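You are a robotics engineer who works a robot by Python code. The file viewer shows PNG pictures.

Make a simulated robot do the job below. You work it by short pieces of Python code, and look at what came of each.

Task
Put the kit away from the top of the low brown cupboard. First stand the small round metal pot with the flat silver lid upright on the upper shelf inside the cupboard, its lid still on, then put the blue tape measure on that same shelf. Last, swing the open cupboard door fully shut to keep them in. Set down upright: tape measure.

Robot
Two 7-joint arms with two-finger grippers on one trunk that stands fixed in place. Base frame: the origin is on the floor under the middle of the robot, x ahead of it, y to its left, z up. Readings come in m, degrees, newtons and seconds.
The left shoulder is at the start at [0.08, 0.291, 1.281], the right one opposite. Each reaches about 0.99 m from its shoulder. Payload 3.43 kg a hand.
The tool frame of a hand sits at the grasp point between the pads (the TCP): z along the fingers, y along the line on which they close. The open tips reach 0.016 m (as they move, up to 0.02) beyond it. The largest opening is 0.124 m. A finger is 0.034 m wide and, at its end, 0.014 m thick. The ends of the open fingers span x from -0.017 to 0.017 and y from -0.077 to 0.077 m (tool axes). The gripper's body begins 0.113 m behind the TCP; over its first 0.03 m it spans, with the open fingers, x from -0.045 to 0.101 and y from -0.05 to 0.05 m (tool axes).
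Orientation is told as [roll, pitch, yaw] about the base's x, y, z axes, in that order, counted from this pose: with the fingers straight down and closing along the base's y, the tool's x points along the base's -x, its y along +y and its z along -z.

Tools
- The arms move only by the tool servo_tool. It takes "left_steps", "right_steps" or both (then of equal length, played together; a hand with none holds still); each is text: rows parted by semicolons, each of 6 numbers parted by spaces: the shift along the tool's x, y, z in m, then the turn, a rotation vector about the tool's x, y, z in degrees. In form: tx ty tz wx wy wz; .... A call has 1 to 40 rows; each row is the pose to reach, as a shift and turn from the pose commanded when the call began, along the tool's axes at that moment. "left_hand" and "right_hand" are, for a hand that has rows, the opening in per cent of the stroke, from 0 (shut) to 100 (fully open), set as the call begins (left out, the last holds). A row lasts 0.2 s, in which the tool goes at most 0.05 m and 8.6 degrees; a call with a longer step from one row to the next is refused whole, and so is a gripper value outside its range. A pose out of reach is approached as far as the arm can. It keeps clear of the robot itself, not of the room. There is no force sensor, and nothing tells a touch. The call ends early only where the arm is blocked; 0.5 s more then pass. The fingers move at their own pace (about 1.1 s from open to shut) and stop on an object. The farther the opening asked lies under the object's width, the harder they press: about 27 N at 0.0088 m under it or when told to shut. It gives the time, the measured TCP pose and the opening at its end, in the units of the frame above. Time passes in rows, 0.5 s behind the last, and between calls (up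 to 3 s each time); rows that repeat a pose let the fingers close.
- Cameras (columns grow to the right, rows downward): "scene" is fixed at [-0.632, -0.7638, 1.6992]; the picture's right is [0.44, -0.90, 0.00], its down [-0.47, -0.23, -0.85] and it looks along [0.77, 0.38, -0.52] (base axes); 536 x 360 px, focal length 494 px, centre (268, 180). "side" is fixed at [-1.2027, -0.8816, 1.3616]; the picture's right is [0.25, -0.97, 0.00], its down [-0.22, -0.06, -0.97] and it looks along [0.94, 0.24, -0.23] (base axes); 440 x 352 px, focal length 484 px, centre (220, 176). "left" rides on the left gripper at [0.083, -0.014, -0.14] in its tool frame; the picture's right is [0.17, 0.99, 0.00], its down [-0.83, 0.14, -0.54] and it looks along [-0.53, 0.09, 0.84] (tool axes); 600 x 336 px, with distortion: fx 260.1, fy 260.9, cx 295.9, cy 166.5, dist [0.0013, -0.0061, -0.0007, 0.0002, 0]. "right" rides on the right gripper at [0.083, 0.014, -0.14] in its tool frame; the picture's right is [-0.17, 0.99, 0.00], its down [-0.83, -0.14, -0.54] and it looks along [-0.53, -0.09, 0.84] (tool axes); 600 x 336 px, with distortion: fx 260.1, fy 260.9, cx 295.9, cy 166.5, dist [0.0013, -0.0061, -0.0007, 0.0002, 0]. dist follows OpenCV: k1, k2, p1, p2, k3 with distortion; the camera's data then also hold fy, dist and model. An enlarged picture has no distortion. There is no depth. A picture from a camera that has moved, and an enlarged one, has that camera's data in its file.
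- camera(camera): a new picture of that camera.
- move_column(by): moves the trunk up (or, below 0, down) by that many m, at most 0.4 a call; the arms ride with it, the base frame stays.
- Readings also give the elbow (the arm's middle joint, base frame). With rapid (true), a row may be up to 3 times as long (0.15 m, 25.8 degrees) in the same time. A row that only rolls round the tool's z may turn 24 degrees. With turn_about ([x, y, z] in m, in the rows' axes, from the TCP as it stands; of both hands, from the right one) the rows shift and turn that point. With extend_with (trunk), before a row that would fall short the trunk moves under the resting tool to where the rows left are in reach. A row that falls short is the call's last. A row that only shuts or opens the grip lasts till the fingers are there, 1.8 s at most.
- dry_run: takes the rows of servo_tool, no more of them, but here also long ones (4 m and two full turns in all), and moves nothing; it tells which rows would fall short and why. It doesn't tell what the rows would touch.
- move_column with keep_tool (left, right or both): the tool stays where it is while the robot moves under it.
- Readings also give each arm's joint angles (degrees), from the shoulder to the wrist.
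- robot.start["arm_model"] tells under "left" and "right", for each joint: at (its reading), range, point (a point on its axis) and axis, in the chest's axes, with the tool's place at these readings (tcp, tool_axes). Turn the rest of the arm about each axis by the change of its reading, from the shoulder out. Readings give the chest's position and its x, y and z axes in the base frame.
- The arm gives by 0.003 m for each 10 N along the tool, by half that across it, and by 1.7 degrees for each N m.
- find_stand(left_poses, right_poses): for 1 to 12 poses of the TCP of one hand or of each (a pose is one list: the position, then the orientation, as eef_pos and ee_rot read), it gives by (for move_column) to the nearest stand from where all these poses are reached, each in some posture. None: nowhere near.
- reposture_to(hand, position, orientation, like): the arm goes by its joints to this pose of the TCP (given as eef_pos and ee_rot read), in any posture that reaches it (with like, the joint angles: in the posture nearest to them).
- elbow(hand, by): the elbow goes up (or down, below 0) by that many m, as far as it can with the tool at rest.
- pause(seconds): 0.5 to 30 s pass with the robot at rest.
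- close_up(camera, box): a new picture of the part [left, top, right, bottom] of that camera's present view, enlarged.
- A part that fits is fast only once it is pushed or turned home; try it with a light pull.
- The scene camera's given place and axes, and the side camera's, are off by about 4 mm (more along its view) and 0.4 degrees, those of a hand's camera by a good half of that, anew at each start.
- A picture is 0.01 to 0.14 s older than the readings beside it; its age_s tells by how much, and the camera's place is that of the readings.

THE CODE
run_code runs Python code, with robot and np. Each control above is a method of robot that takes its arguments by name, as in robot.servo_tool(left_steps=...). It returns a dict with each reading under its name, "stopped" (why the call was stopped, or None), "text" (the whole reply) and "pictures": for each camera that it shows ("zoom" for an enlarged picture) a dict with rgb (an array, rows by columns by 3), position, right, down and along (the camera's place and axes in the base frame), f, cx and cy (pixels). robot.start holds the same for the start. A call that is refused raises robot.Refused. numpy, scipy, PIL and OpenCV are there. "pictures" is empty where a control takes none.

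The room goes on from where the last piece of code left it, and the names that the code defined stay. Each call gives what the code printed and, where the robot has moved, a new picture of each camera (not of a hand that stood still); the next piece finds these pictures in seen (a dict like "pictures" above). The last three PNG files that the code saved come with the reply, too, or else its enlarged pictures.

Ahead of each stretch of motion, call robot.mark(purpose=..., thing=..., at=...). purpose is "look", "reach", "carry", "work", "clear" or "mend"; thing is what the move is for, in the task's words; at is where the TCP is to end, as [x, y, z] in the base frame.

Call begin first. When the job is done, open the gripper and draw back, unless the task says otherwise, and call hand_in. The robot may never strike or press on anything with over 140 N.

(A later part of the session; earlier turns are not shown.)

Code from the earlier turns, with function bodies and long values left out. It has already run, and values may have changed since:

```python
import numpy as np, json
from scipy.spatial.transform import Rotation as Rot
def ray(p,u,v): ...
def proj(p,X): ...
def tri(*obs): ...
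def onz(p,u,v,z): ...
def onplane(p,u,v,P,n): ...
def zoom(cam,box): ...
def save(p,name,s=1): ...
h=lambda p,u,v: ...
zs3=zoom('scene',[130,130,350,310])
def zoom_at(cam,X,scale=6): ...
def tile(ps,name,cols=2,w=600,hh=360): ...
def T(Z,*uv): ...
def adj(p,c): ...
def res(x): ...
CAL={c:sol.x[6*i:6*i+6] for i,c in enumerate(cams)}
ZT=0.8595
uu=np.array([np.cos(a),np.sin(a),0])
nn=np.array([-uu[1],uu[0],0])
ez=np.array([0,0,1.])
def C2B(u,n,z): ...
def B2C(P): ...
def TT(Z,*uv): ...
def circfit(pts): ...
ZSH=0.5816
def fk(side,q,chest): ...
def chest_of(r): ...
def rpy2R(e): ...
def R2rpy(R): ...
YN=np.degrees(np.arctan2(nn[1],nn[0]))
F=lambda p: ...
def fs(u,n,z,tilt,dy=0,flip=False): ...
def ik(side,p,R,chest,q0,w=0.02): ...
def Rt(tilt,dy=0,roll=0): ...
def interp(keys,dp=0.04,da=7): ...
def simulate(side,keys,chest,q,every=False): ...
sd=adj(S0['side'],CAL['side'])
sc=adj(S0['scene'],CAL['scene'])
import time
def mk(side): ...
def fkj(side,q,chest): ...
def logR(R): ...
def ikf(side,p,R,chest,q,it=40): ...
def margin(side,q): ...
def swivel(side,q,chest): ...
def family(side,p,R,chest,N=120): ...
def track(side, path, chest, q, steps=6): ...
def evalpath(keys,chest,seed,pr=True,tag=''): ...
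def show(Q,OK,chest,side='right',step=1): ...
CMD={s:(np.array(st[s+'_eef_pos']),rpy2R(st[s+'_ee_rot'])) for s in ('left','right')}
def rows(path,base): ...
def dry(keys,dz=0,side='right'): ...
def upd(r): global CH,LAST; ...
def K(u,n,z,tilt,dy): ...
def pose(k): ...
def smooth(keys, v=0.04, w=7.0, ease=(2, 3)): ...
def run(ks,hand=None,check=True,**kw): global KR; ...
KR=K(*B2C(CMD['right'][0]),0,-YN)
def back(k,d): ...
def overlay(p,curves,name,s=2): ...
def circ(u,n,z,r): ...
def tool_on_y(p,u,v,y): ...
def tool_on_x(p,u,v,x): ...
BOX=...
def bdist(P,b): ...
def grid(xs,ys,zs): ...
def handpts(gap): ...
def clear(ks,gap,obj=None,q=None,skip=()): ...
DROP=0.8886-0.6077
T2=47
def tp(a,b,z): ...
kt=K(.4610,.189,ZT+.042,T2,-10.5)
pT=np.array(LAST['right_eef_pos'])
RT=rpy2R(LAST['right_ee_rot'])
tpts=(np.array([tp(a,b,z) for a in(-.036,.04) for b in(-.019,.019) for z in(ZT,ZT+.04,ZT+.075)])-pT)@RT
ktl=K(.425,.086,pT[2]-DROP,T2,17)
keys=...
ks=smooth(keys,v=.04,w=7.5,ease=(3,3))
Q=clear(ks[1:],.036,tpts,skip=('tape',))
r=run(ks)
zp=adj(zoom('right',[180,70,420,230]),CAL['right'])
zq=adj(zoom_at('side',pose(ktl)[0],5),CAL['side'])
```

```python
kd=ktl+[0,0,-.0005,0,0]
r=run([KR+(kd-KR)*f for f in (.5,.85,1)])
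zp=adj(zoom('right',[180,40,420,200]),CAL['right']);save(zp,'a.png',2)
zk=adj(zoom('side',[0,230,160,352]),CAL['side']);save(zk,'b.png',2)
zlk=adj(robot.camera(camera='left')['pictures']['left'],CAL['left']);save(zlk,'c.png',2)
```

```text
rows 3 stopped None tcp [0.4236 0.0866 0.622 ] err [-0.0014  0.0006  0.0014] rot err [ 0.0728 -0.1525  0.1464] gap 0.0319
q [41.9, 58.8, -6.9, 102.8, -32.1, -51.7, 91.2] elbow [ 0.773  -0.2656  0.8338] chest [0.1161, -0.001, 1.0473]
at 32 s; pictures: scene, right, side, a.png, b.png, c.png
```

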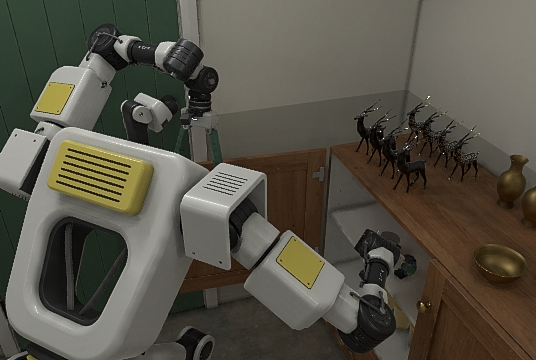

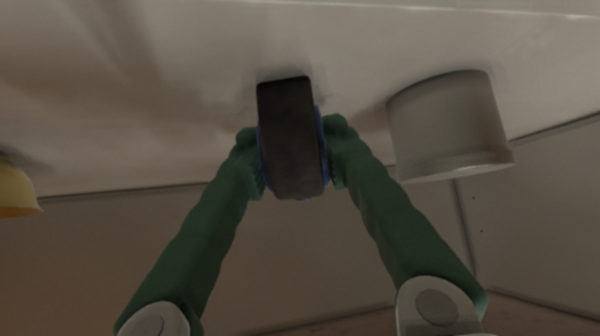

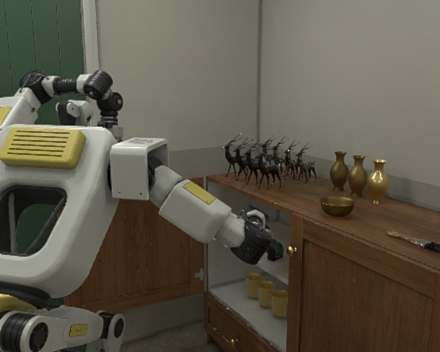

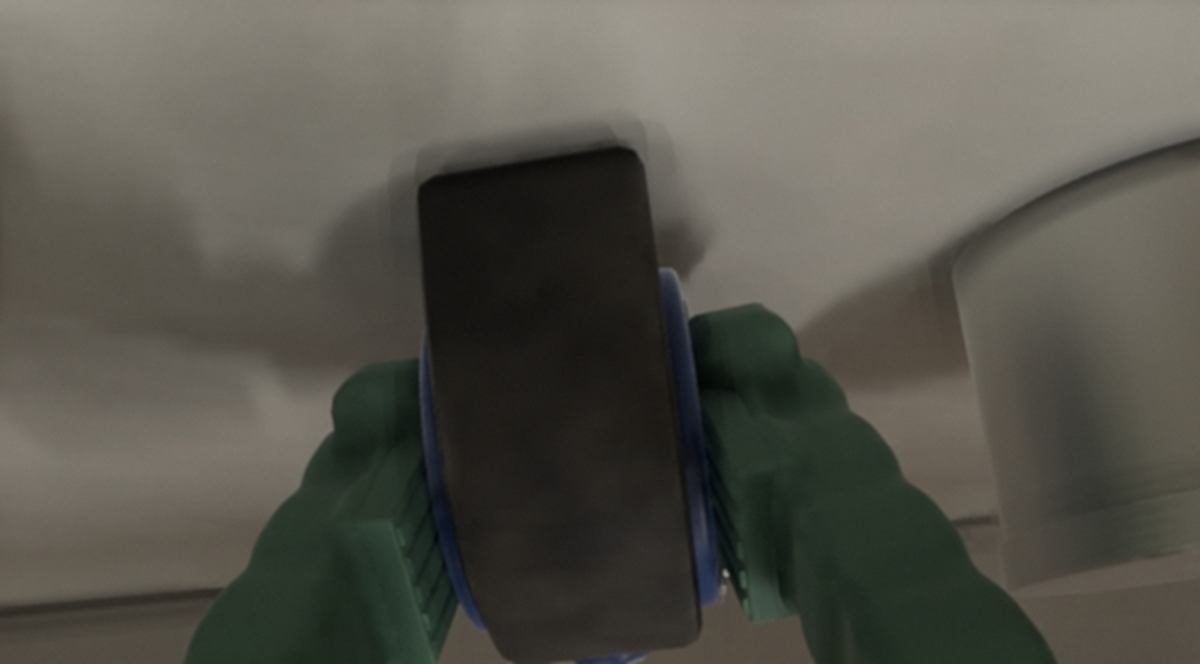

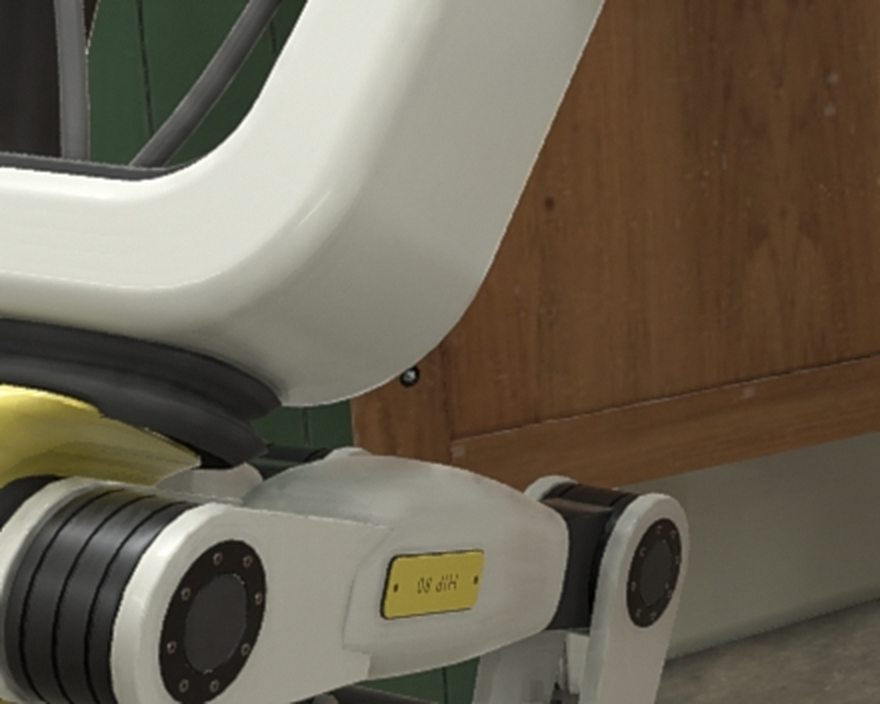

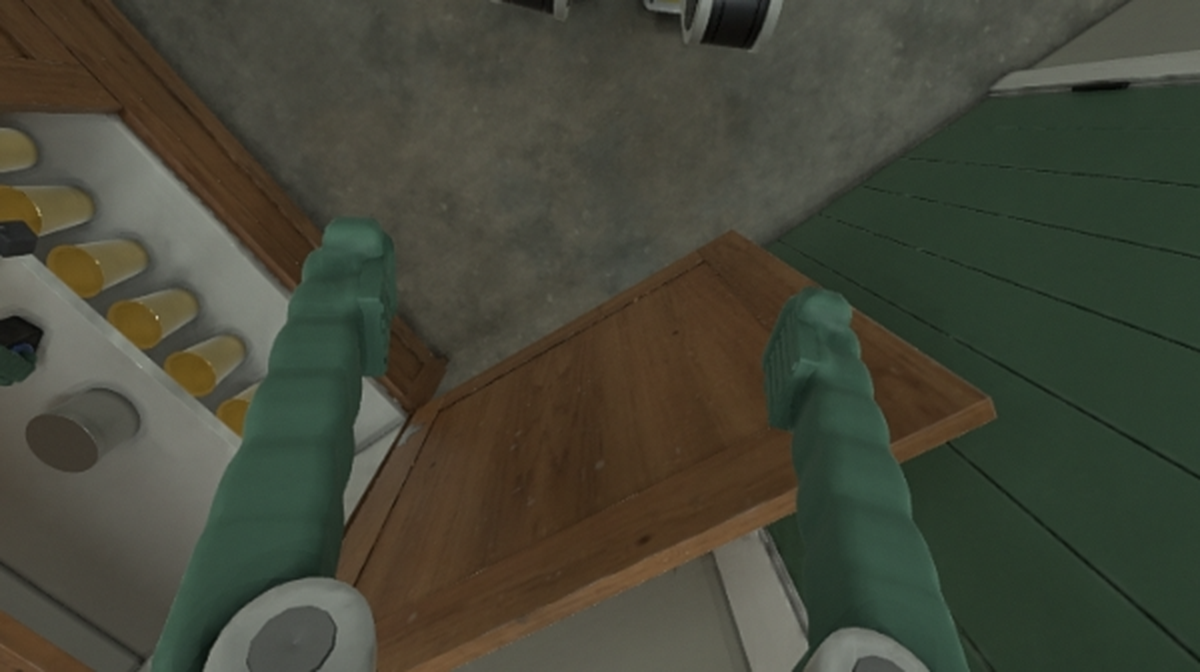

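```python
zk2=adj(zoom('scene',[150,300,240,360]),CAL['scene']);save(zk2,'a.png',2)
print(tri(h(zk,655,572),(sc,206,344)))
print('door free top',B2C(onz(zlk,989/2,396/2,.8582)),B2C(onz(zlk,997/2,417/2,.8582)))
for uv in [(560,19),(755,52),(690,44)]:print([onz(zlk,uv[0]/2,uv[1]/2,z) for z in (.42,.46,.5)])
print('chest etc',LAST['chest position'],LAST['left_eef_pos'],LAST['left_elbow'],LAST['left_joint angles'])
```

```text
(array([ 0.2259, -0.1259,  0.4413]), [0.0033, 0.0033])
door free top [-0.0386 -0.666   0.8582] [-0.0566 -0.6649  0.8582]
[array([ 0.2265, -0.0762,  0.42  ]), array([ 0.233 , -0.0741,  0.46  ]), array([ 0.2395, -0.0721,  0.5   ])]
[array([0.2219, 0.1661, 0.42  ]), array([0.2286, 0.1547, 0.46  ]), array([0.2353, 0.1433, 0.5   ])]
[array([0.2266, 0.0845, 0.42  ]), array([0.2331, 0.0776, 0.46  ]), array([0.2396, 0.0707, 0.5   ])]
chest etc [0.1161, -0.001, 1.0473] [0.396, -0.0271, 0.9855] [0.432, 0.2656, 1.2735] [169.3, 1.1, -83.5, 101.7, -83.5, 49.4, -163.3]
at 32 s; pictures: a.png
```

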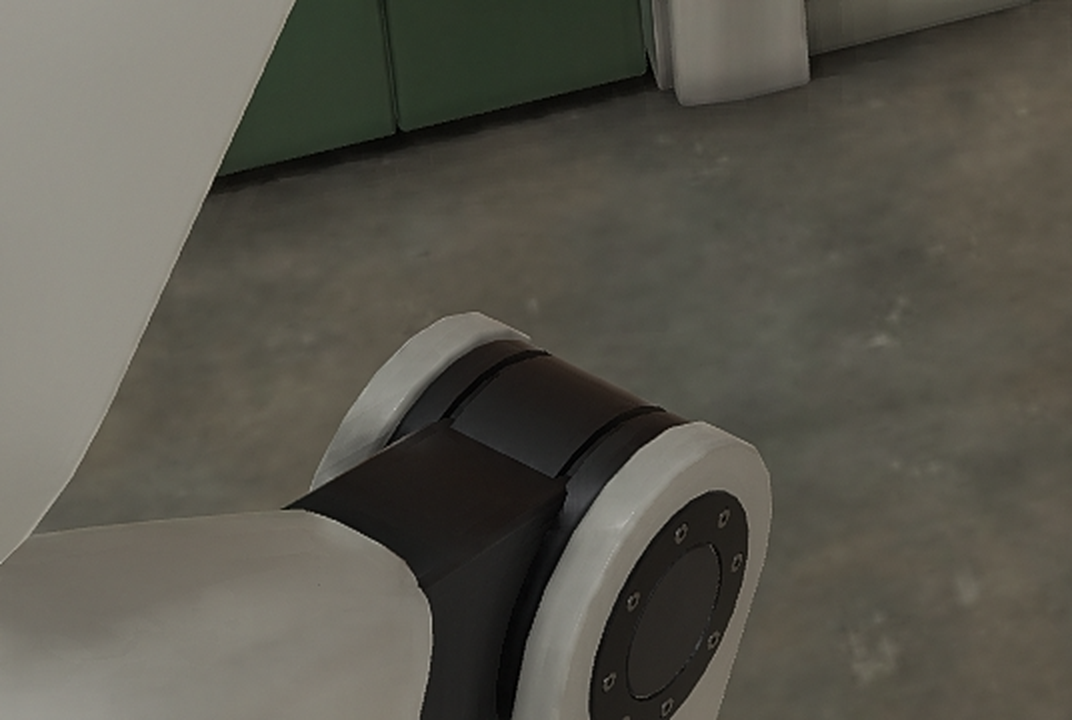

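```python
print('knee now',onplane(zk,655/2,572/2,[0,-.16,0],np.array([0,1.,0])),onplane(zk2,672/2,622/2,[0,-.16,0],np.array([0,1.,0])),'start',onplane(sd,107,329,[0,-.16,0],np.array([0,1.,0])))
HG=np.array([.0025,-.0200])
def dvec(a):
    a=np.radians(a);return np.array([np.cos(a),-np.sin(a)]),np.array([-np.sin(a),-np.cos(a)])  # along the door, outward normal (u,n)
A0=np.degrees(np.arctan2(.6649-.02,-.0566-.0025));print('door angle',A0)
def fingerpts(gap=.004):
    g=gap/2;out=[]
    for z in np.linspace(-.105,.019,32):
        yo=g+.014+(0.050-g-.014)*(.019-z)/.124
        xw=.017 if z>-.002 else .012
        out+=[[x,s*yo,z] for x in(-xw,xw) for s in(-1,1)]
    return np.array(out)
FP=fingerpts()
def doorkey(a,rr,z,tilt,dy,off=0.):
    d,m=dvec(a);R=Rt(tilt,dy);W=FP@R.T;W=np.stack([W@uu,W@nn,W[:,2]],1)
    s=-(W[W[:,2]+z<.8585,:2]@m).min()+off
    q=HG+rr*d+s*m;return K(q[0],q[1],z,tilt,dy)
def chest_at(dz):
    f=dz/.25;pit=np.radians(41.1-12.6*f)
    return np.array([.116-.053*f,0,1.047+.2415*f]),Rot.from_euler('y',pit).as_matrix()
def segd(a,b,c,d):
    A_=np.linspace(a,b,15);B_=np.linspace(c,d,15);return np.linalg.norm(A_[:,None]-B_[None],axis=2).min()
RR=.43
def sweep(a,off=0):
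    return doorkey(a,RR,.828,np.interp(a,[0,25,55,95],[24,14,6,10]),np.interp(a,[0,95],[25,75]),off)
kout=K(.43,-.11,.70,45,45)
Q0,OK0=track('right',[pose(k) for k in smooth([KR,K(.44,.02,.655,T2,19),kout])],CH,LAST['right_joint angles'],1);print(np.round(Q0[-1]),OK0.all())
for dz in (.15,.22):
    c2=chest_at(dz);k1=kout+[0,0,dz,0,0]
    q,ok=ikf('right',*pose(k1),c2,Q0[-1])
    kb=sweep(A0,.03)
    ks=smooth([k1,K(.25,-.27,.94,28,62),kb+[.03,0,.095,2,0],kb],v=.045)+[sweep(a) for a in np.linspace(A0,0,20)]
    Q,OK=track('right',[pose(k) for k in ks],c2,q,1)
    ql,_=ikf('left',np.array(LAST['left_eef_pos'])+dz*ez,rpy2R(LAST['left_ee_rot']),c2,LAST['left_joint angles'])
    pl,_,PL,_=fkj('left',ql,c2)
    print('dz',dz,OK.all())
    for i in range(0,len(Q),3):
        p,R,P,J=fkj('right',Q[i],c2)
        print(i,np.round(Q[i]),'m',round(margin('right',Q[i])),'tcp',np.round(p,2),'wr',np.round(P[5],2),'el',np.round(P[3],2),'to left',np.round([segd(p,P[5],pl,PL[5]),segd(P[3],P[5],pl,PL[5]),segd(P[3],P[1],pl,PL[5])],2))
```

```text
knee now [ 0.1685 -0.16    0.4779] [ 0.1735 -0.16    0.4822] start [ 0.0857 -0.16    0.5213]
door angle 95.23608108178529
[ -9.  69.  37. 138. -41. -38.  98.] True
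dz 0.15 False
0 [ -9.  78.  29. 136. -43. -37. 106.] m 8 tcp [ 0.51 -0.47  0.86] wr [ 0.34 -0.48  1.03] el [ 0.08 -0.67  1.11] to left [0.46 0.46 0.4 ]
3 [ -7. 113.  29. 143. -46. -30. 141.] m 1 tcp [ 0.52 -0.37  0.91] wr [ 0.37 -0.39  1.11] el [ 0.23 -0.64  1.29] to left [0.37 0.37 0.4 ]
6 [-14. 140.  45. 139. -49. -16. 162.] m 5 tcp [ 0.53 -0.24  0.94] wr [ 0.42 -0.28  1.16] el [ 0.34 -0.52  1.37] to left [0.25 0.25 0.4 ]
9 [-53. 147.  97. 125. -84. -12. 158.] m 0 tcp [ 0.55 -0.13  0.94] wr [ 0.47 -0.18  1.16] el [ 0.44 -0.47  1.21] to left [0.17 0.17 0.38]
12 [-66. 147. 112. 120. -84. -13. 143.] m 0 tcp [ 0.56 -0.09  0.94] wr [ 0.49 -0.19  1.15] el [ 0.44 -0.48  1.14] to left [0.18 0.18 0.37]
15 [-66. 147. 124. 108. -84. -16. 125.] m 0 tcp [ 0.66 -0.11  1.02] wr [ 0.55 -0.22  1.21] el [ 0.44 -0.48  1.14] to left [0.23 0.23 0.38]
18 [-66. 147. 109. 115. -84. -12. 138.] m 0 tcp [ 0.57 -0.11  0.91] wr [ 0.51 -0.19  1.13] el [ 0.44 -0.48  1.13] to left [0.2  0.2  0.37]
21 [-66. 147. 105. 120. -84. -12. 149.] m 0 tcp [ 0.53 -0.11  0.89] wr [ 0.49 -0.18  1.12] el [ 0.44 -0.47  1.13] to left [0.18 0.18 0.37]
24 [-66. 147.  99. 129. -84. -16. 172.] m 0 tcp [ 0.48 -0.12  0.85] wr [ 0.44 -0.18  1.09] el [ 0.44 -0.47  1.13] to left [0.17 0.17 0.37]
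27 [-62. 147.  91. 126. -84. -11. 172.] m 0 tcp [ 0.47 -0.16  0.83] wr [ 0.45 -0.19  1.07] el [ 0.44 -0.47  1.15] to left [0.18 0.18 0.37]
30 [-61. 132.  88. 134. -84. -14. 172.] m 0 tcp [ 0.46 -0.26  0.82] wr [ 0.42 -0.28  1.07] el [ 0.38 -0.56  1.16] to left [0.26 0.26 0.4 ]
33 [-58. 117.  84. 136. -82. -20. 169.] m 2 tcp [ 0.47 -0.37  0.83] wr [ 0.41 -0.36  1.07] el [ 0.3  -0.62  1.17] to left [0.34 0.34 0.4 ]
36 [-55. 105.  79. 125. -73. -23. 153.] m 11 tcp [ 0.51 -0.47  0.83] wr [ 0.43 -0.45  1.06] el [ 0.23 -0.65  1.18] to left [0.43 0.43 0.4 ]
dz 0.22 False
0 [ -6.  81.  21. 133. -40. -37. 107.] m 11 tcp [ 0.51 -0.47  0.92] wr [ 0.34 -0.47  1.1 ] el [ 0.08 -0.67  1.19] to left [0.46 0.46 0.41]
3 [-18. 121.  22. 138. -31. -34. 136.] m 6 tcp [ 0.52 -0.36  0.93] wr [ 0.38 -0.38  1.13] el [ 0.26 -0.61  1.37] to left [0.36 0.36 0.41]
6 [-26. 146.  39. 133. -40. -24. 158.] m 1 tcp [ 0.53 -0.23  0.94] wr [ 0.42 -0.27  1.16] el [ 0.38 -0.49  1.41] to left [0.25 0.25 0.4 ]
9 [-63. 147.  94. 118. -83. -20. 154.] m 0 tcp [ 0.56 -0.15  0.94] wr [ 0.48 -0.19  1.17] el [ 0.43 -0.47  1.23] to left [0.19 0.19 0.38]
12 [-66. 147. 105. 119. -84. -14. 144.] m 0 tcp [ 0.55 -0.11  0.98] wr [ 0.48 -0.18  1.21] el [ 0.43 -0.47  1.22] to left [0.18 0.18 0.38]
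15 [-66. 147. 106. 115. -84. -11. 139.] m 0 tcp [ 0.56 -0.12  0.99] wr [ 0.5  -0.19  1.21] el [ 0.43 -0.47  1.22] to left [0.19 0.19 0.38]
18 [-66. 147.  76. 115. -36. -29. 129.] m 0 tcp [ 0.58 -0.04  0.89] wr [ 0.48 -0.16  1.07] el [ 0.42 -0.47  1.21] to left [0.2  0.2  0.38]
21 [-66. 147.  76. 115. -45. -22. 137.] m 0 tcp [ 0.54 -0.06  0.86] wr [ 0.47 -0.17  1.07] el [ 0.42 -0.47  1.21] to left [0.21 0.21 0.38]
24 [-66. 147.  77. 117. -57. -18. 150.] m 0 tcp [ 0.5  -0.1   0.84] wr [ 0.46 -0.18  1.07] el [ 0.42 -0.47  1.21] to left [0.21 0.21 0.38]
27 [-66. 147.  78. 124. -73. -20. 172.] m 0 tcp [ 0.46 -0.16  0.84] wr [ 0.43 -0.19  1.08] el [ 0.42 -0.47  1.21] to left [0.21 0.21 0.38]
30 [-66. 137.  76. 128. -76. -24. 172.] m 0 tcp [ 0.45 -0.26  0.83] wr [ 0.41 -0.26  1.07] el [ 0.39 -0.53  1.21] to left [0.27 0.27 0.4 ]
33 [-62. 120.  69. 127. -68. -27. 161.] m 4 tcp [ 0.47 -0.37  0.83] wr [ 0.41 -0.36  1.07] el [ 0.31 -0.61  1.23] to left [0.36 0.36 0.41]
36 [-58. 110.  64. 118. -57. -28. 147.] m 8 tcp [ 0.51 -0.47  0.83] wr [ 0.43 -0.45  1.06] el [ 0.24 -0.64  1.24] to left [0.45 0.45 0.41]
at 32 s; pictures: none, as the robot has not moved
```

```python
c2=chest_at(.16)
def fam2(k,chest,side='right',N=25):
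    out=family(side,*pose(k),chest,N)
    out=[q for q in out if margin(side,q)>6]
    return out
t0=time.time()
for a,tilts,dys in ((A0,(15,35),(60,90,120)),(50,(5,30),(50,90)),(0,(25,),(30,70))):
  for t_ in tilts:
    for dy in dys:
      k=doorkey(a,RR,.828,t_,dy);print('a',round(a),'tilt',t_,'dy',dy)
      for q in fam2(k,c2):print('     ',np.round(q),'m',round(margin('right',q)),'el',np.round(fkj('right',q,c2)[2][3],2))
print(time.time()-t0)
```

```text
a 95 tilt 15 dy 60
a 95 tilt 15 dy 90
      [ 125.   -6. -103.   72.  -65.   -2.  124.] m 17 el [ 0.48 -0.22  1.2 ]
a 95 tilt 15 dy 120
      [ 126.   -7. -106.   65.  -61.   10.   90.] m 16 el [ 0.48 -0.21  1.2 ]
a 95 tilt 35 dy 60
      [118.  -7. -99.  81. -69. -37. 159.] m 13 el [ 0.47 -0.21  1.15]
      [ 71. -11. -42.  85. -46. -90.  77.] m 12 el [ 0.34 -0.19  0.91]
      [ 70. -17. -60.  81.  69. -88. -21.] m 6 el [ 0.33 -0.15  0.91]
a 95 tilt 35 dy 90
      [ 96.   5. -68.  86. -68. -43. 101.] m 16 el [ 0.45 -0.29  1.02]
a 95 tilt 35 dy 120
      [ 118.    8. -100.   79.  -44.   -0.   85.] m 31 el [ 0.48 -0.31  1.15]
      [114.   8. -93.  78. -49.  -3.  81.] m 31 el [ 0.48 -0.31  1.13]
      [ 94.   3. -57.  72. -72. -25.  61.] m 12 el [ 0.44 -0.29  1.02]
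a 50 tilt 5 dy 50
a 50 tilt 5 dy 90
      [ 139.   28. -120.  128.  -61.   -6.  141.] m 16 el [ 0.44 -0.45  1.27]
a 50 tilt 30 dy 50
a 50 tilt 30 dy 90
a 0 tilt 25 dy 30
      [120.  78. -99. 115. -62. -25. 137.] m 22 el [ 0.21 -0.66  1.18]
      [ 80.  76. -51. 114. -73. -28. 134.] m 11 el [ 0.2  -0.66  1.13]
a 0 tilt 25 dy 70
      [ 132.   83. -113.  106.  -51.   -2.   87.] m 33 el [ 0.18 -0.67  1.19]
      [ 60.  78. -29. 104. -67.  -8.  81.] m 17 el [ 0.17 -0.66  1.12]
      [ -9. 135. -17. 109.   6.   6. 110.] m 12 el [ 0.3  -0.57  1.37]
1.7007973194122314
at 32 s; pictures: none, as the robot has not moved
```

```python
def sweep(a,off=0):
    return doorkey(a,RR,.826,np.interp(a,[0,25,55,95],[22,15,12,24]),np.interp(a,[0,50,95],[62,98,118]),off)
kout=K(.27,-.14,.72,42,68)
ks0=smooth([KR,K(.44,.03,.66,T2,19),K(.385,-.07,.695,45,42),kout],v=.044,w=7.8,ease=(2,2))
print(dry([pose(k) for k in ks0])['text'])
clear(ks0,.066,skip=('tape',))
for ns in (0,1):
  Q0,OK0=track('right',[pose(k) for k in ks0],CH,LAST['right_joint angles'],ns);print(np.round(Q0[::3]),np.round(Q0[-1]),OK0.all())
  for dz in (.2,):
    c2=chest_at(dz);k1=kout+[0,0,dz,0,0]
    q,ok=ikf('right',*pose(k1),c2,Q0[-1])
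    kb=sweep(A0,.025)
    ks=smooth([k1,K(.12,-.30,.935,34,98),kb+[.02,0,.09,2,0],kb],v=.045)+[sweep(a) for a in np.linspace(A0,0,20)]
    Q,OK=track('right',[pose(k) for k in ks],c2,q,ns)
    ql,_=ikf('left',np.array(LAST['left_eef_pos'])+dz*ez,rpy2R(LAST['left_ee_rot']),c2,LAST['left_joint angles'])
    pl,_,PL,_=fkj('left',ql,c2)
    print('dz',dz,OK.all())
    for i in range(0,len(Q),2):
        p,R,P,J=fkj('right',Q[i],c2)
        print(i,np.round(Q[i]),'m',round(margin('right',Q[i])),'tcp',np.round(p,2),'wr',np.round(P[5],2),'el',np.round(P[3],2),'to left',np.round([segd(p,P[5],pl,PL[5]),segd(P[3],P[5],pl,PL[5]),segd(P[3],P[1],pl,PL[5])],2))
```

```text
every row is in reach
n 11 ik True margin 12 {('hand', 'shelf'): (np.float64(0.022), 0), ('hand', 'pot'): (np.float64(0.031), 0)}
[[ 39.  60.  -5. 106. -35. -53.  94.]
 [ 25.  67.   8. 124. -46. -52. 108.]
 [ 27.  72.   6. 132. -50. -39. 104.]
 [ 59.  65. -15. 130. -65. -31. 101.]] [ 62.  63. -17. 129. -68. -30. 100.] True
dz 0.2 True
0 [ 62.  58. -23. 121. -71. -29.  97.] m 13 tcp [ 0.61 -0.34  0.92] wr [ 0.46 -0.41  1.11] el [ 0.23 -0.61  1.06] to left [0.39 0.39 0.41]
2 [ 71.  51. -29. 121. -80. -27.  98.] m 4 tcp [ 0.6  -0.27  0.93] wr [ 0.47 -0.36  1.12] el [ 0.28 -0.58  1.05] to left [0.35 0.35 0.41]
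4 [ 84.  42. -42. 117. -84. -24.  98.] m 0 tcp [ 0.6  -0.19  0.93] wr [ 0.5  -0.29  1.13] el [ 0.34 -0.53  1.07] to left [0.29 0.29 0.4 ]
6 [ 93.  32. -53. 110. -84. -22.  96.] m 0 tcp [ 0.6  -0.1   0.93] wr [ 0.53 -0.21  1.14] el [ 0.4  -0.48  1.09] to left [0.23 0.23 0.38]
8 [ 98.  21. -58.  98. -84. -22.  91.] m 0 tcp [ 0.61 -0.02  0.93] wr [ 0.56 -0.13  1.14] el [ 0.44 -0.4   1.1 ] to left [0.2  0.2  0.35]
10 [103.   8. -62.  82. -82. -21.  82.] m 2 tcp [0.63 0.06 0.93] wr [ 0.59 -0.05  1.14] el [ 0.46 -0.32  1.12] to left [0.2  0.19 0.29]
12 [105.  -3. -68.  60. -76. -19.  70.] m 8 tcp [0.65 0.12 0.89] wr [0.62 0.02 1.11] el [ 0.46 -0.24  1.14] to left [0.24 0.18 0.22]
14 [102.  -5. -71.  54. -71. -19.  65.] m 13 tcp [0.66 0.12 0.84] wr [0.63 0.03 1.06] el [ 0.45 -0.23  1.12] to left [0.27 0.18 0.22]
16 [100.  -1. -70.  62. -72. -21.  68.] m 12 tcp [0.64 0.11 0.83] wr [0.61 0.01 1.05] el [ 0.45 -0.25  1.1 ] to left [0.26 0.2  0.24]
18 [ 95.   7. -69.  84. -81. -28.  86.] m 3 tcp [0.58 0.06 0.83] wr [ 0.54 -0.03  1.05] el [ 0.44 -0.31  1.07] to left [0.2  0.19 0.29]
20 [ 97.  16. -75. 102. -84. -26. 104.] m 0 tcp [ 0.52 -0.01  0.83] wr [ 0.49 -0.08  1.06] el [ 0.44 -0.37  1.08] to left [0.17 0.17 0.33]
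22 [101.  24. -81. 114. -84. -24. 115.] m 0 tcp [ 0.49 -0.08  0.83] wr [ 0.45 -0.13  1.06] el [ 0.43 -0.42  1.11] to left [0.17 0.17 0.36]
24 [103.  33. -84. 123. -84. -21. 121.] m 0 tcp [ 0.46 -0.14  0.83] wr [ 0.43 -0.18  1.07] el [ 0.42 -0.47  1.13] to left [0.2  0.2  0.38]
26 [101.  45. -83. 129. -82. -22. 121.] m 2 tcp [ 0.45 -0.21  0.83] wr [ 0.42 -0.25  1.06] el [ 0.37 -0.54  1.13] to left [0.26 0.26 0.4 ]
28 [ 99.  58. -81. 131. -77. -22. 116.] m 7 tcp [ 0.45 -0.29  0.83] wr [ 0.41 -0.33  1.06] el [ 0.31 -0.6   1.15] to left [0.32 0.32 0.41]
30 [ 97.  69. -80. 127. -71. -19. 108.] m 13 tcp [ 0.47 -0.36  0.83] wr [ 0.41 -0.4   1.06] el [ 0.25 -0.64  1.17] to left [0.39 0.39 0.41]
32 [ 95.  77. -78. 120. -63. -15.  99.] m 21 tcp [ 0.49 -0.44  0.83] wr [ 0.43 -0.47  1.06] el [ 0.2  -0.66  1.18] to left [0.46 0.46 0.41]
34 [ 94.  79. -78. 109. -57. -11.  94.] m 27 tcp [ 0.53 -0.5   0.83] wr [ 0.45 -0.53  1.06] el [ 0.19 -0.66  1.19] to left [0.52 0.52 0.41]
[[ 40.  61.  -6. 106. -34. -52.  96.]
 [ 24.  75.   2. 125. -39. -50. 112.]
 [ 26.  79.   1. 132. -42. -39. 105.]
 [ 62.  68. -21. 130. -61. -30. 102.]] [ 66.  67. -24. 129. -62. -29. 101.] True
dz 0.2 True
0 [ 67.  62. -32. 122. -65. -28.  99.] m 19 tcp [ 0.61 -0.34  0.92] wr [ 0.46 -0.41  1.11] el [ 0.23 -0.62  1.09] to left [0.39 0.39 0.41]
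2 [ 77.  56. -39. 121. -73. -25.  99.] m 11 tcp [ 0.6  -0.27  0.93] wr [ 0.47 -0.36  1.12] el [ 0.28 -0.6   1.09] to left [0.35 0.35 0.41]
4 [ 87.  45. -48. 118. -79. -22.  99.] m 5 tcp [ 0.6  -0.19  0.93] wr [ 0.5  -0.29  1.13] el [ 0.34 -0.55  1.09] to left [0.29 0.29 0.4 ]
6 [ 95.  34. -56. 110. -81. -21.  97.] m 3 tcp [ 0.6  -0.1   0.93] wr [ 0.53 -0.21  1.14] el [ 0.4  -0.48  1.1 ] to left [0.23 0.23 0.39]
8 [102.  22. -64.  99. -79. -19.  92.] m 5 tcp [ 0.61 -0.02  0.93] wr [ 0.56 -0.13  1.14] el [ 0.44 -0.41  1.12] to left [0.2  0.2  0.35]
10 [107.  10. -71.  83. -76. -15.  85.] m 8 tcp [0.63 0.06 0.93] wr [ 0.59 -0.05  1.14] el [ 0.47 -0.33  1.15] to left [0.2  0.19 0.29]
12 [110.  -1. -79.  63. -70.  -9.  76.] m 14 tcp [0.65 0.12 0.89] wr [0.62 0.02 1.11] el [ 0.47 -0.25  1.17] to left [0.24 0.18 0.23]
14 [109.  -4. -86.  57. -64.  -7.  73.] m 19 tcp [0.66 0.12 0.84] wr [0.63 0.03 1.06] el [ 0.46 -0.23  1.15] to left [0.27 0.18 0.22]
16 [108.   0. -88.  65. -62.  -8.  78.] m 22 tcp [0.64 0.11 0.83] wr [0.61 0.01 1.05] el [ 0.47 -0.26  1.15] to left [0.26 0.19 0.24]
18 [108.   9. -90.  87. -66. -15.  94.] m 18 tcp [0.58 0.06 0.83] wr [ 0.54 -0.03  1.05] el [ 0.47 -0.32  1.15] to left [0.2  0.18 0.29]
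20 [110.  17. -93. 104. -69. -18. 108.] m 15 tcp [ 0.52 -0.01  0.83] wr [ 0.49 -0.08  1.06] el [ 0.46 -0.37  1.16] to left [0.17 0.17 0.32]
22 [113.  25. -97. 116. -71. -19. 118.] m 13 tcp [ 0.49 -0.08  0.83] wr [ 0.45 -0.13  1.06] el [ 0.45 -0.42  1.17] to left [0.17 0.17 0.35]
24 [ 116.   32. -101.  124.  -70.  -18.  123.] m 14 tcp [ 0.46 -0.14  0.83] wr [ 0.43 -0.18  1.07] el [ 0.43 -0.47  1.19] to left [0.2  0.2  0.38]
26 [ 118.   44. -106.  130.  -66.  -20.  122.] m 14 tcp [ 0.45 -0.21  0.83] wr [ 0.42 -0.25  1.06] el [ 0.39 -0.54  1.21] to left [0.26 0.26 0.4 ]
28 [ 121.   57. -110.  131.  -62.  -20.  117.] m 13 tcp [ 0.45 -0.29  0.83] wr [ 0.41 -0.33  1.06] el [ 0.33 -0.6   1.22] to left [0.32 0.32 0.41]
30 [ 123.   68. -112.  128.  -59.  -17.  109.] m 16 tcp [ 0.47 -0.36  0.83] wr [ 0.41 -0.4   1.06] el [ 0.26 -0.64  1.22] to left [0.39 0.39 0.41]
32 [ 120.   77. -108.  120.  -56.  -14.  101.] m 24 tcp [ 0.49 -0.44  0.83] wr [ 0.43 -0.47  1.06] el [ 0.21 -0.66  1.22] to left [0.46 0.46 0.41]
34 [ 116.   79. -104.  110.  -52.  -10.   96.] m 32 tcp [ 0.53 -0.5   0.83] wr [ 0.45 -0.53  1.06] el [ 0.19 -0.66  1.21] to left [0.52 0.52 0.41]
at 32 s; pictures: scene, side
```

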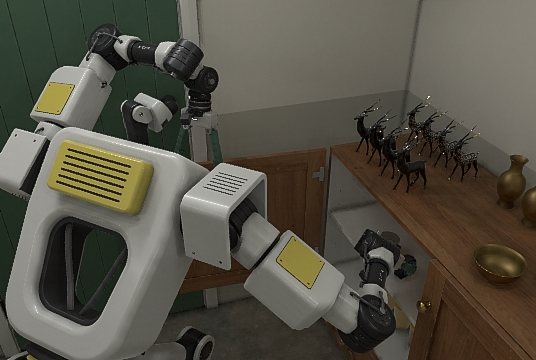

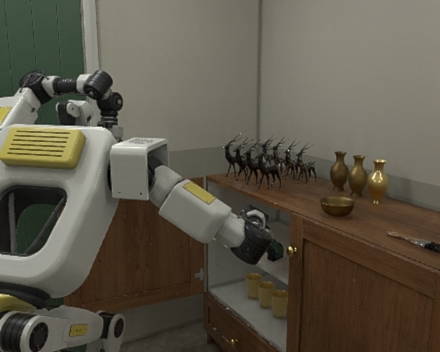

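```python
pT=np.array(LAST['right_eef_pos']);RT=rpy2R(LAST['right_ee_rot'])
ks0=smooth([KR,K(.443,.022,.662,T2,18),K(.39,-.075,.697,45,42),kout],v=.044,w=7.8,ease=(2,2))
H=handpts(.068);lo=None
yaw=np.radians(17);ax=np.array([[-np.sin(yaw),np.cos(yaw),0],[np.cos(yaw),np.sin(yaw),0],[0,0,1]])
cT=B2C(pT)+.008*ax[0];cT[2]=ZSH
for k in ks0[:6]:
    p,R=pose(k);print(np.round(k,3),round(bdist((B2C(p+H@R.T)-cT)@ax.T,([-.037,-.02,0],[.04,.02,.075])).min(),3))
robot.mark(purpose='clear',thing='blue tape measure',at=F(pose(kout)[0]))
r=run([KR],hand=56)
if r['right_finger_gap']>.06:
    r=run(ks0)
    zq=adj(zoom_at('side',C2B(.37,.09,.61),4),CAL['side']);save(zq,'a.png',2)
    zq2=adj(zoom_at('scene',C2B(.37,.09,.61),4),CAL['scene']);save(zq2,'b.png',2)
```

```text
[ 0.43   0.076  0.628 47.    17.03 ] 0.011
[ 0.438  0.054  0.644 47.    17.275] 0.01
[ 0.443  0.018  0.664 46.993 18.199] 0.022
[ 0.432 -0.018  0.678 46.55  24.174] 0.048
[ 0.416 -0.044  0.687 45.936 31.575] 0.064
[ 0.398 -0.066  0.694 45.284 38.972] 0.078
rows 1 stopped None tcp [0.4224 0.0866 0.6203] err [-0.0026  0.0006 -0.0003] rot err [ 0.0728 -0.1525  0.1464] gap 0.0689
q [41.9, 58.7, -7.0, 102.7, -32.0, -51.7, 91.1] elbow [ 0.773  -0.2656  0.8338] chest [0.1161, -0.001, 1.0473]
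rows 11 stopped None tcp [ 0.2679 -0.1393  0.7202] err [-0.0021  0.0007  0.0002] rot err [-0.1075  0.063   0.3332] gap 0.0689
q [63.6, 63.0, -18.1, 128.7, -68.1, -29.9, 100.7] elbow [ 0.7345 -0.2105  0.8745] chest [0.1155, -0.0003, 1.0461]
at 36 s; pictures: scene, right, side, a.png, b.png
```

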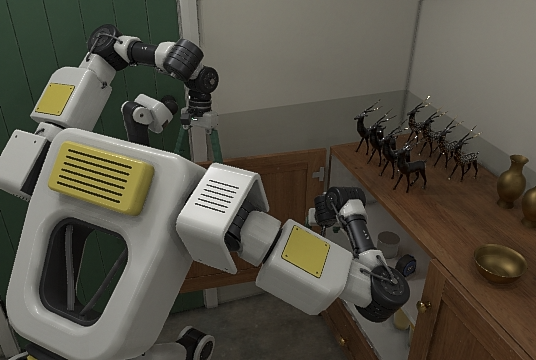

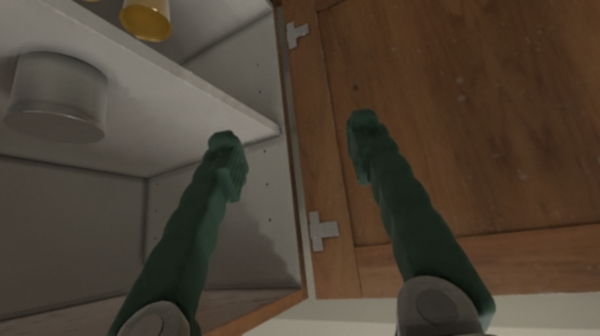

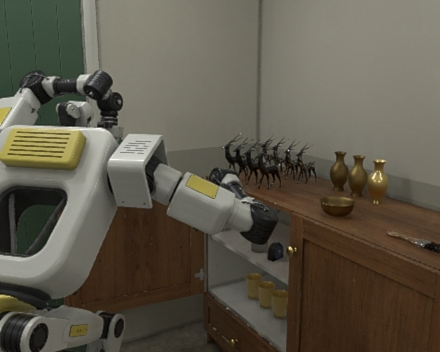

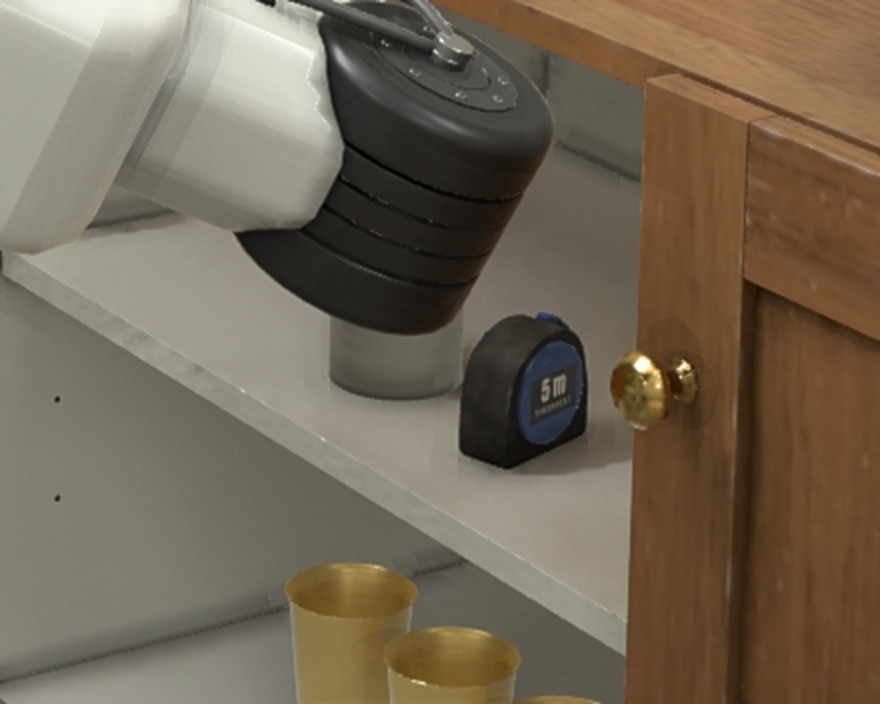

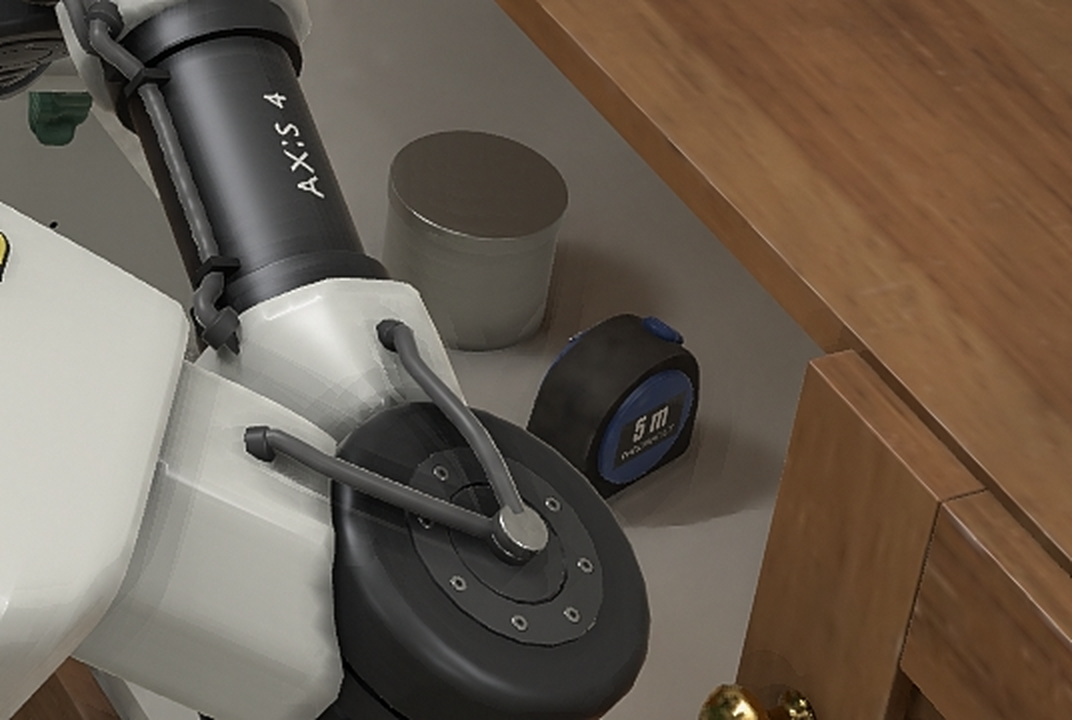

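```python
kb=sweep(A0,.025)
robot.mark(purpose='reach',thing='open cupboard door',at=F(pose(kb)[0]))
r=robot.move_column(by=0.21);upd(r);print(r['text'])
```

```text
time_s: 39.2
left_eef_pos: [0.3941, -0.0276, 1.1943]
left_ee_rot: [0.0, 10.9, 0.1]
left_finger_gap: 0.124
left_joint angles: [161.6, -0.3, -90.6, 94.0, -84.0, 51.2, -173.1]
left_elbow: [0.3789, 0.2581, 1.4925]
right_eef_pos: [0.6081, -0.3516, 0.9297]
right_ee_rot: [-0.1, -41.9, 23.0]
right_finger_gap: 0.0689
right_joint angles: [60.1, 57.7, -21.1, 120.1, -70.2, -30.1, 96.1]
right_elbow: [0.2161, -0.6089, 1.0708]
trunk travel left (down, up): [-0.397, 0.194]
chest position: [0.0688, 0.0006, 1.2524]
chest axes: [[0.8571, 0.0001, -0.5151], [0.0, 1.0, 0.0001], [0.5151, -0.0001, 0.8571]]
at 39 s; pictures: scene, right, left, side
```

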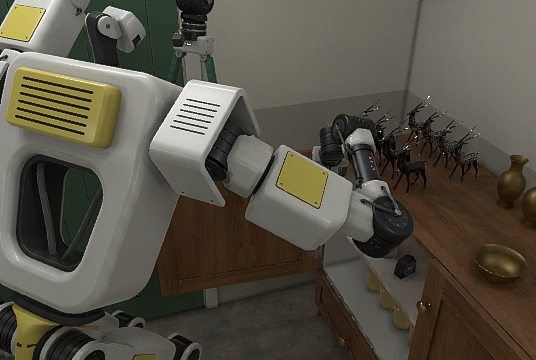

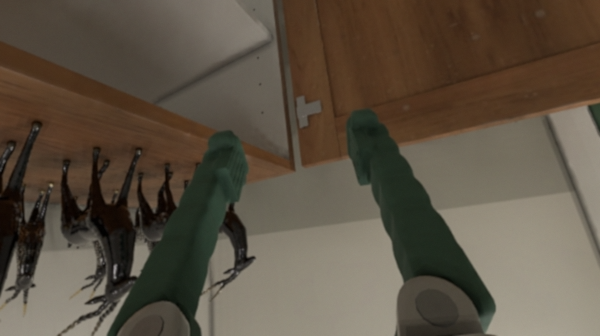

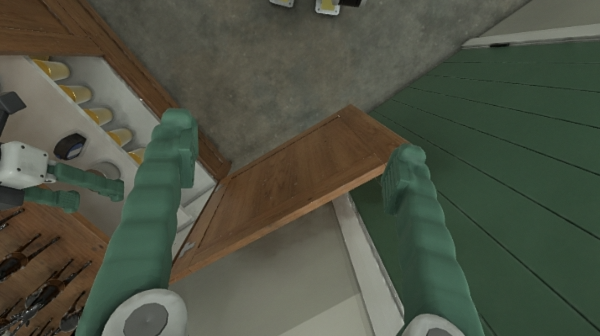

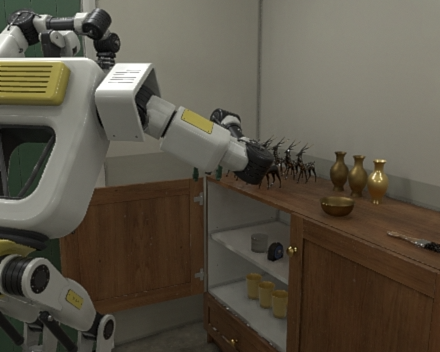

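```python
for s in ('left','right'):CMD[s]=(np.array(r[s+'_eef_pos']),rpy2R(r[s+'_ee_rot']))
e=LAST['right_ee_rot'];KR=K(*B2C(CMD['right'][0]),-e[1],e[2]-YN);print(KR)
pl_=adj(seen['left'],CAL['left']);sd_=adj(seen['side'],CAL['side'])
print('wall foot',[B2C(onz(pl_,u,v,0)) for u,v in [(462,47),(385,95)]])
kn=onplane(sd_,115,325,[0,-.16,0],np.array([0,1.,0]));print('knee front',kn,np.linalg.norm(B2C(kn)[:2]-HG))
print('door free top',B2C(onz(pl_,350,103,.2857)))
kb=sweep(A0,.022)
ks1=smooth([KR,K(.12,-.30,.935,34,98),kb+[.012,0,.085,2,0],kb],v=.045,w=7.8,ease=(2,2))
print(np.array(ks1))
for b in ('pot','tape'):BOX.pop(b,None)
# the open door as a thin slab
def door_dist(Pc,a):
    d,m=dvec(a);q=Pc[:,:2]-HG;return bdist(np.c_[q@d,q@m,Pc[:,2]],([0,-.019,.285],[.648,0,.8585]))
H=np.r_[FP,handpts(.004)[-39:]]
print([round(door_dist(B2C(pose(k)[0]+H@pose(k)[1].T),A0).min(),3) for k in ks1])
arc=[sweep(a) for a in np.linspace(A0,0,20)]
print([round(door_dist(B2C(pose(k)[0]+H[-39:]@pose(k)[1].T),a).min(),3) for k,a in zip(arc,np.linspace(A0,0,20))])
print(dry([pose(k) for k in ks1+arc])['text'])
Q=clear(ks1+arc,.004,skip=('odoor',))
```

```text
[ 0.2693 -0.1393  0.9297 41.9    68.2   ]
wall foot [array([-0.1963, -1.2721,  0.    ]), array([-0.1762, -0.8612,  0.    ])]
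knee front [ 0.1408 -0.16    0.5049] 0.7459461892634042
door free top [-0.032  -0.6643  0.2857]
[[  0.2606  -0.1507   0.9307  41.3655  70.4944]
 [  0.2428  -0.1732   0.9322  40.3042  74.9673]
 [  0.2149  -0.206    0.9338  38.7317  81.3498]
 [  0.1857  -0.2376   0.9346  37.1829  87.2814]
 [  0.1552  -0.268    0.9349  35.6575  92.6973]
 [  0.1234  -0.2971   0.935   34.1552  97.5325]
 [  0.0903  -0.3246   0.9346  32.7937 101.7447]
 [  0.0563  -0.351    0.9332  31.6036 105.5592]
 [  0.0217  -0.3766   0.9311  30.4646 109.1331]
 [ -0.0134  -0.4013   0.9279  29.3013 112.5067]
 [ -0.0492  -0.4248   0.9228  28.0032 115.6442]
 [ -0.0857  -0.4426   0.9107  25.9691 118.    ]
 [ -0.095   -0.4426   0.869   24.7484 118.    ]
 [ -0.0971  -0.4426   0.8404  24.2474 118.    ]
 [ -0.0974  -0.4426   0.826   24.     118.    ]]
[np.float64(0.232), np.float64(0.218), np.float64(0.197), np.float64(0.173), np.float64(0.147), np.float64(0.121), np.float64(0.097), np.float64(0.077), np.float64(0.057), np.float64(0.044), np.float64(0.04), np.float64(0.044), np.float64(0.034), np.float64(0.024), np.float64(0.018)]
[np.float64(0.054), np.float64(0.06), np.float64(0.062), np.float64(0.064), np.float64(0.067), np.float64(0.069), np.float64(0.069), np.float64(0.07), np.float64(0.067), np.float64(0.064), np.float64(0.059), np.float64(0.054), np.float64(0.053), np.float64(0.052), np.float64(0.051), np.float64(0.051), np.float64(0.057), np.float64(0.064), np.float64(0.063), np.float64(0.063)]
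every row is in reach
n 35 ik True margin 1 {('hand', 'top'): (np.float64(0.02), 34)}
at 39 s; pictures: scene, side
```

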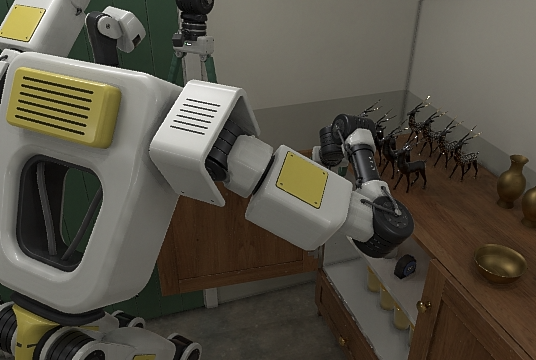

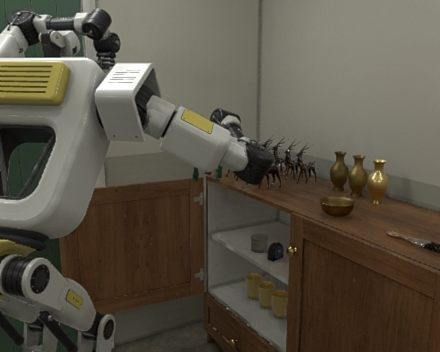

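```python
z3a=adj(zs3,CAL['scene'])
print('wall',[B2C(onz(z3a,u/2,v/2,0)) for u,v in [(455,694),(640,650),(830,607)]],'frame',[B2C(onz(z3a,u/2,v/2,0)) for u,v in [(402,713),(447,707)]])
print('hand min u',min(B2C(pose(k)[0]+np.r_[H,grid((-.045,),(-.05,.05),(-.113,-.16))]@pose(k)[1].T)[:,0].min() for k in ks1))
```

```text
wall [array([-0.2032, -0.4071,  0.    ]), array([-0.2028, -0.1801,  0.    ]), array([-0.1989,  0.0643,  0.    ])] frame [array([-0.1935, -0.4721,  0.    ]), array([-0.1862, -0.4207, -0.    ])]
hand min u -0.125476795555675
at 39 s; pictures: none, as the robot has not moved
```

```python
r=run(ks1,hand=3)
```

```text
rows 15 stopped None tcp [-0.0983 -0.4408  0.8301] err [-0.0009  0.0019  0.0041] rot err [-0.0269 -0.0873  0.1593] gap 0.0027
q [106.1, -4.9, -83.7, 53.4, -63.7, -8.7, 68.9] elbow [ 0.2894 -0.3374  1.1452] chest [0.0686, 0.0008, 1.2523]
at 43 s; pictures: scene, right, side
```

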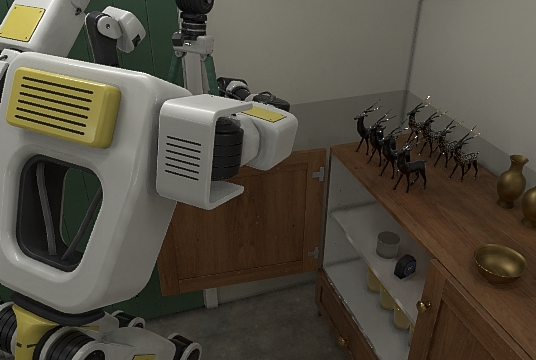

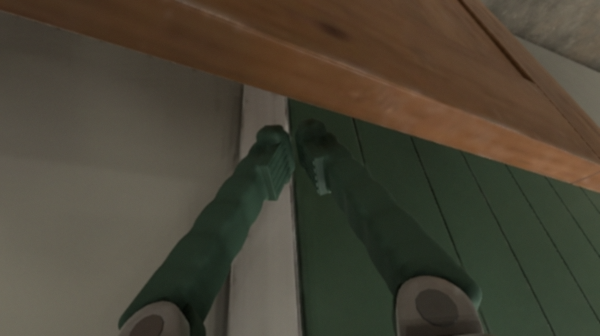

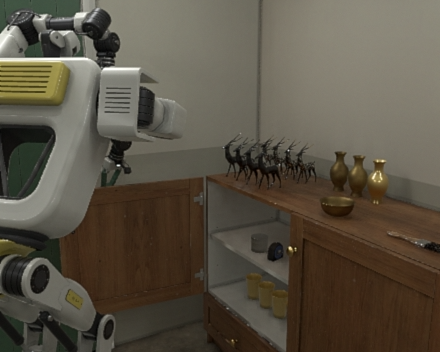

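```python
sp=np.r_[1.5,2,3,4,[4.8]*15,4.2,3.5,2.8,2.1,1.5,1.,.6]
Atot=A0+2.4;ang=Atot-np.cumsum(sp)/sp.sum()*Atot
ks2=[sweep(a) for a in ang];print(np.round(ang,1),ks2[-1])
robot.mark(purpose='work',thing='open cupboard door',at=F(pose(ks2[-1])[0]))
r=run(ks2)
zq=adj(zoom_at('side',C2B(.64,-.02,.80),6),CAL['side']);save(zq,'a.png',2)
zq2=adj(zoom_at('scene',C2B(.64,-.02,.82),6),CAL['scene']);save(zq2,'b.png',2)
```

```text
[96.1 94.2 91.2 87.2 82.4 77.7 72.9 68.1 63.3 58.6 53.8 49.  44.2 39.5
 34.7 29.9 25.2 20.4 15.6 11.4  8.   5.2  3.1  1.6  0.6  0. ] [ 0.4325 -0.0462  0.826  22.     62.    ]
rows 26 stopped None tcp [ 0.4316 -0.0465  0.827 ] err [-0.0009 -0.0003  0.001 ] rot err [ 0.3553  0.1063 -0.1502] gap 0.0027
q [108.2, 77.6, -96.5, 101.4, -49.9, -7.9, 93.5] elbow [ 0.7796 -0.2106  1.2148] chest [0.0694, 0.0006, 1.2541]
at 48 s; pictures: scene, right, side, a.png, b.png
```

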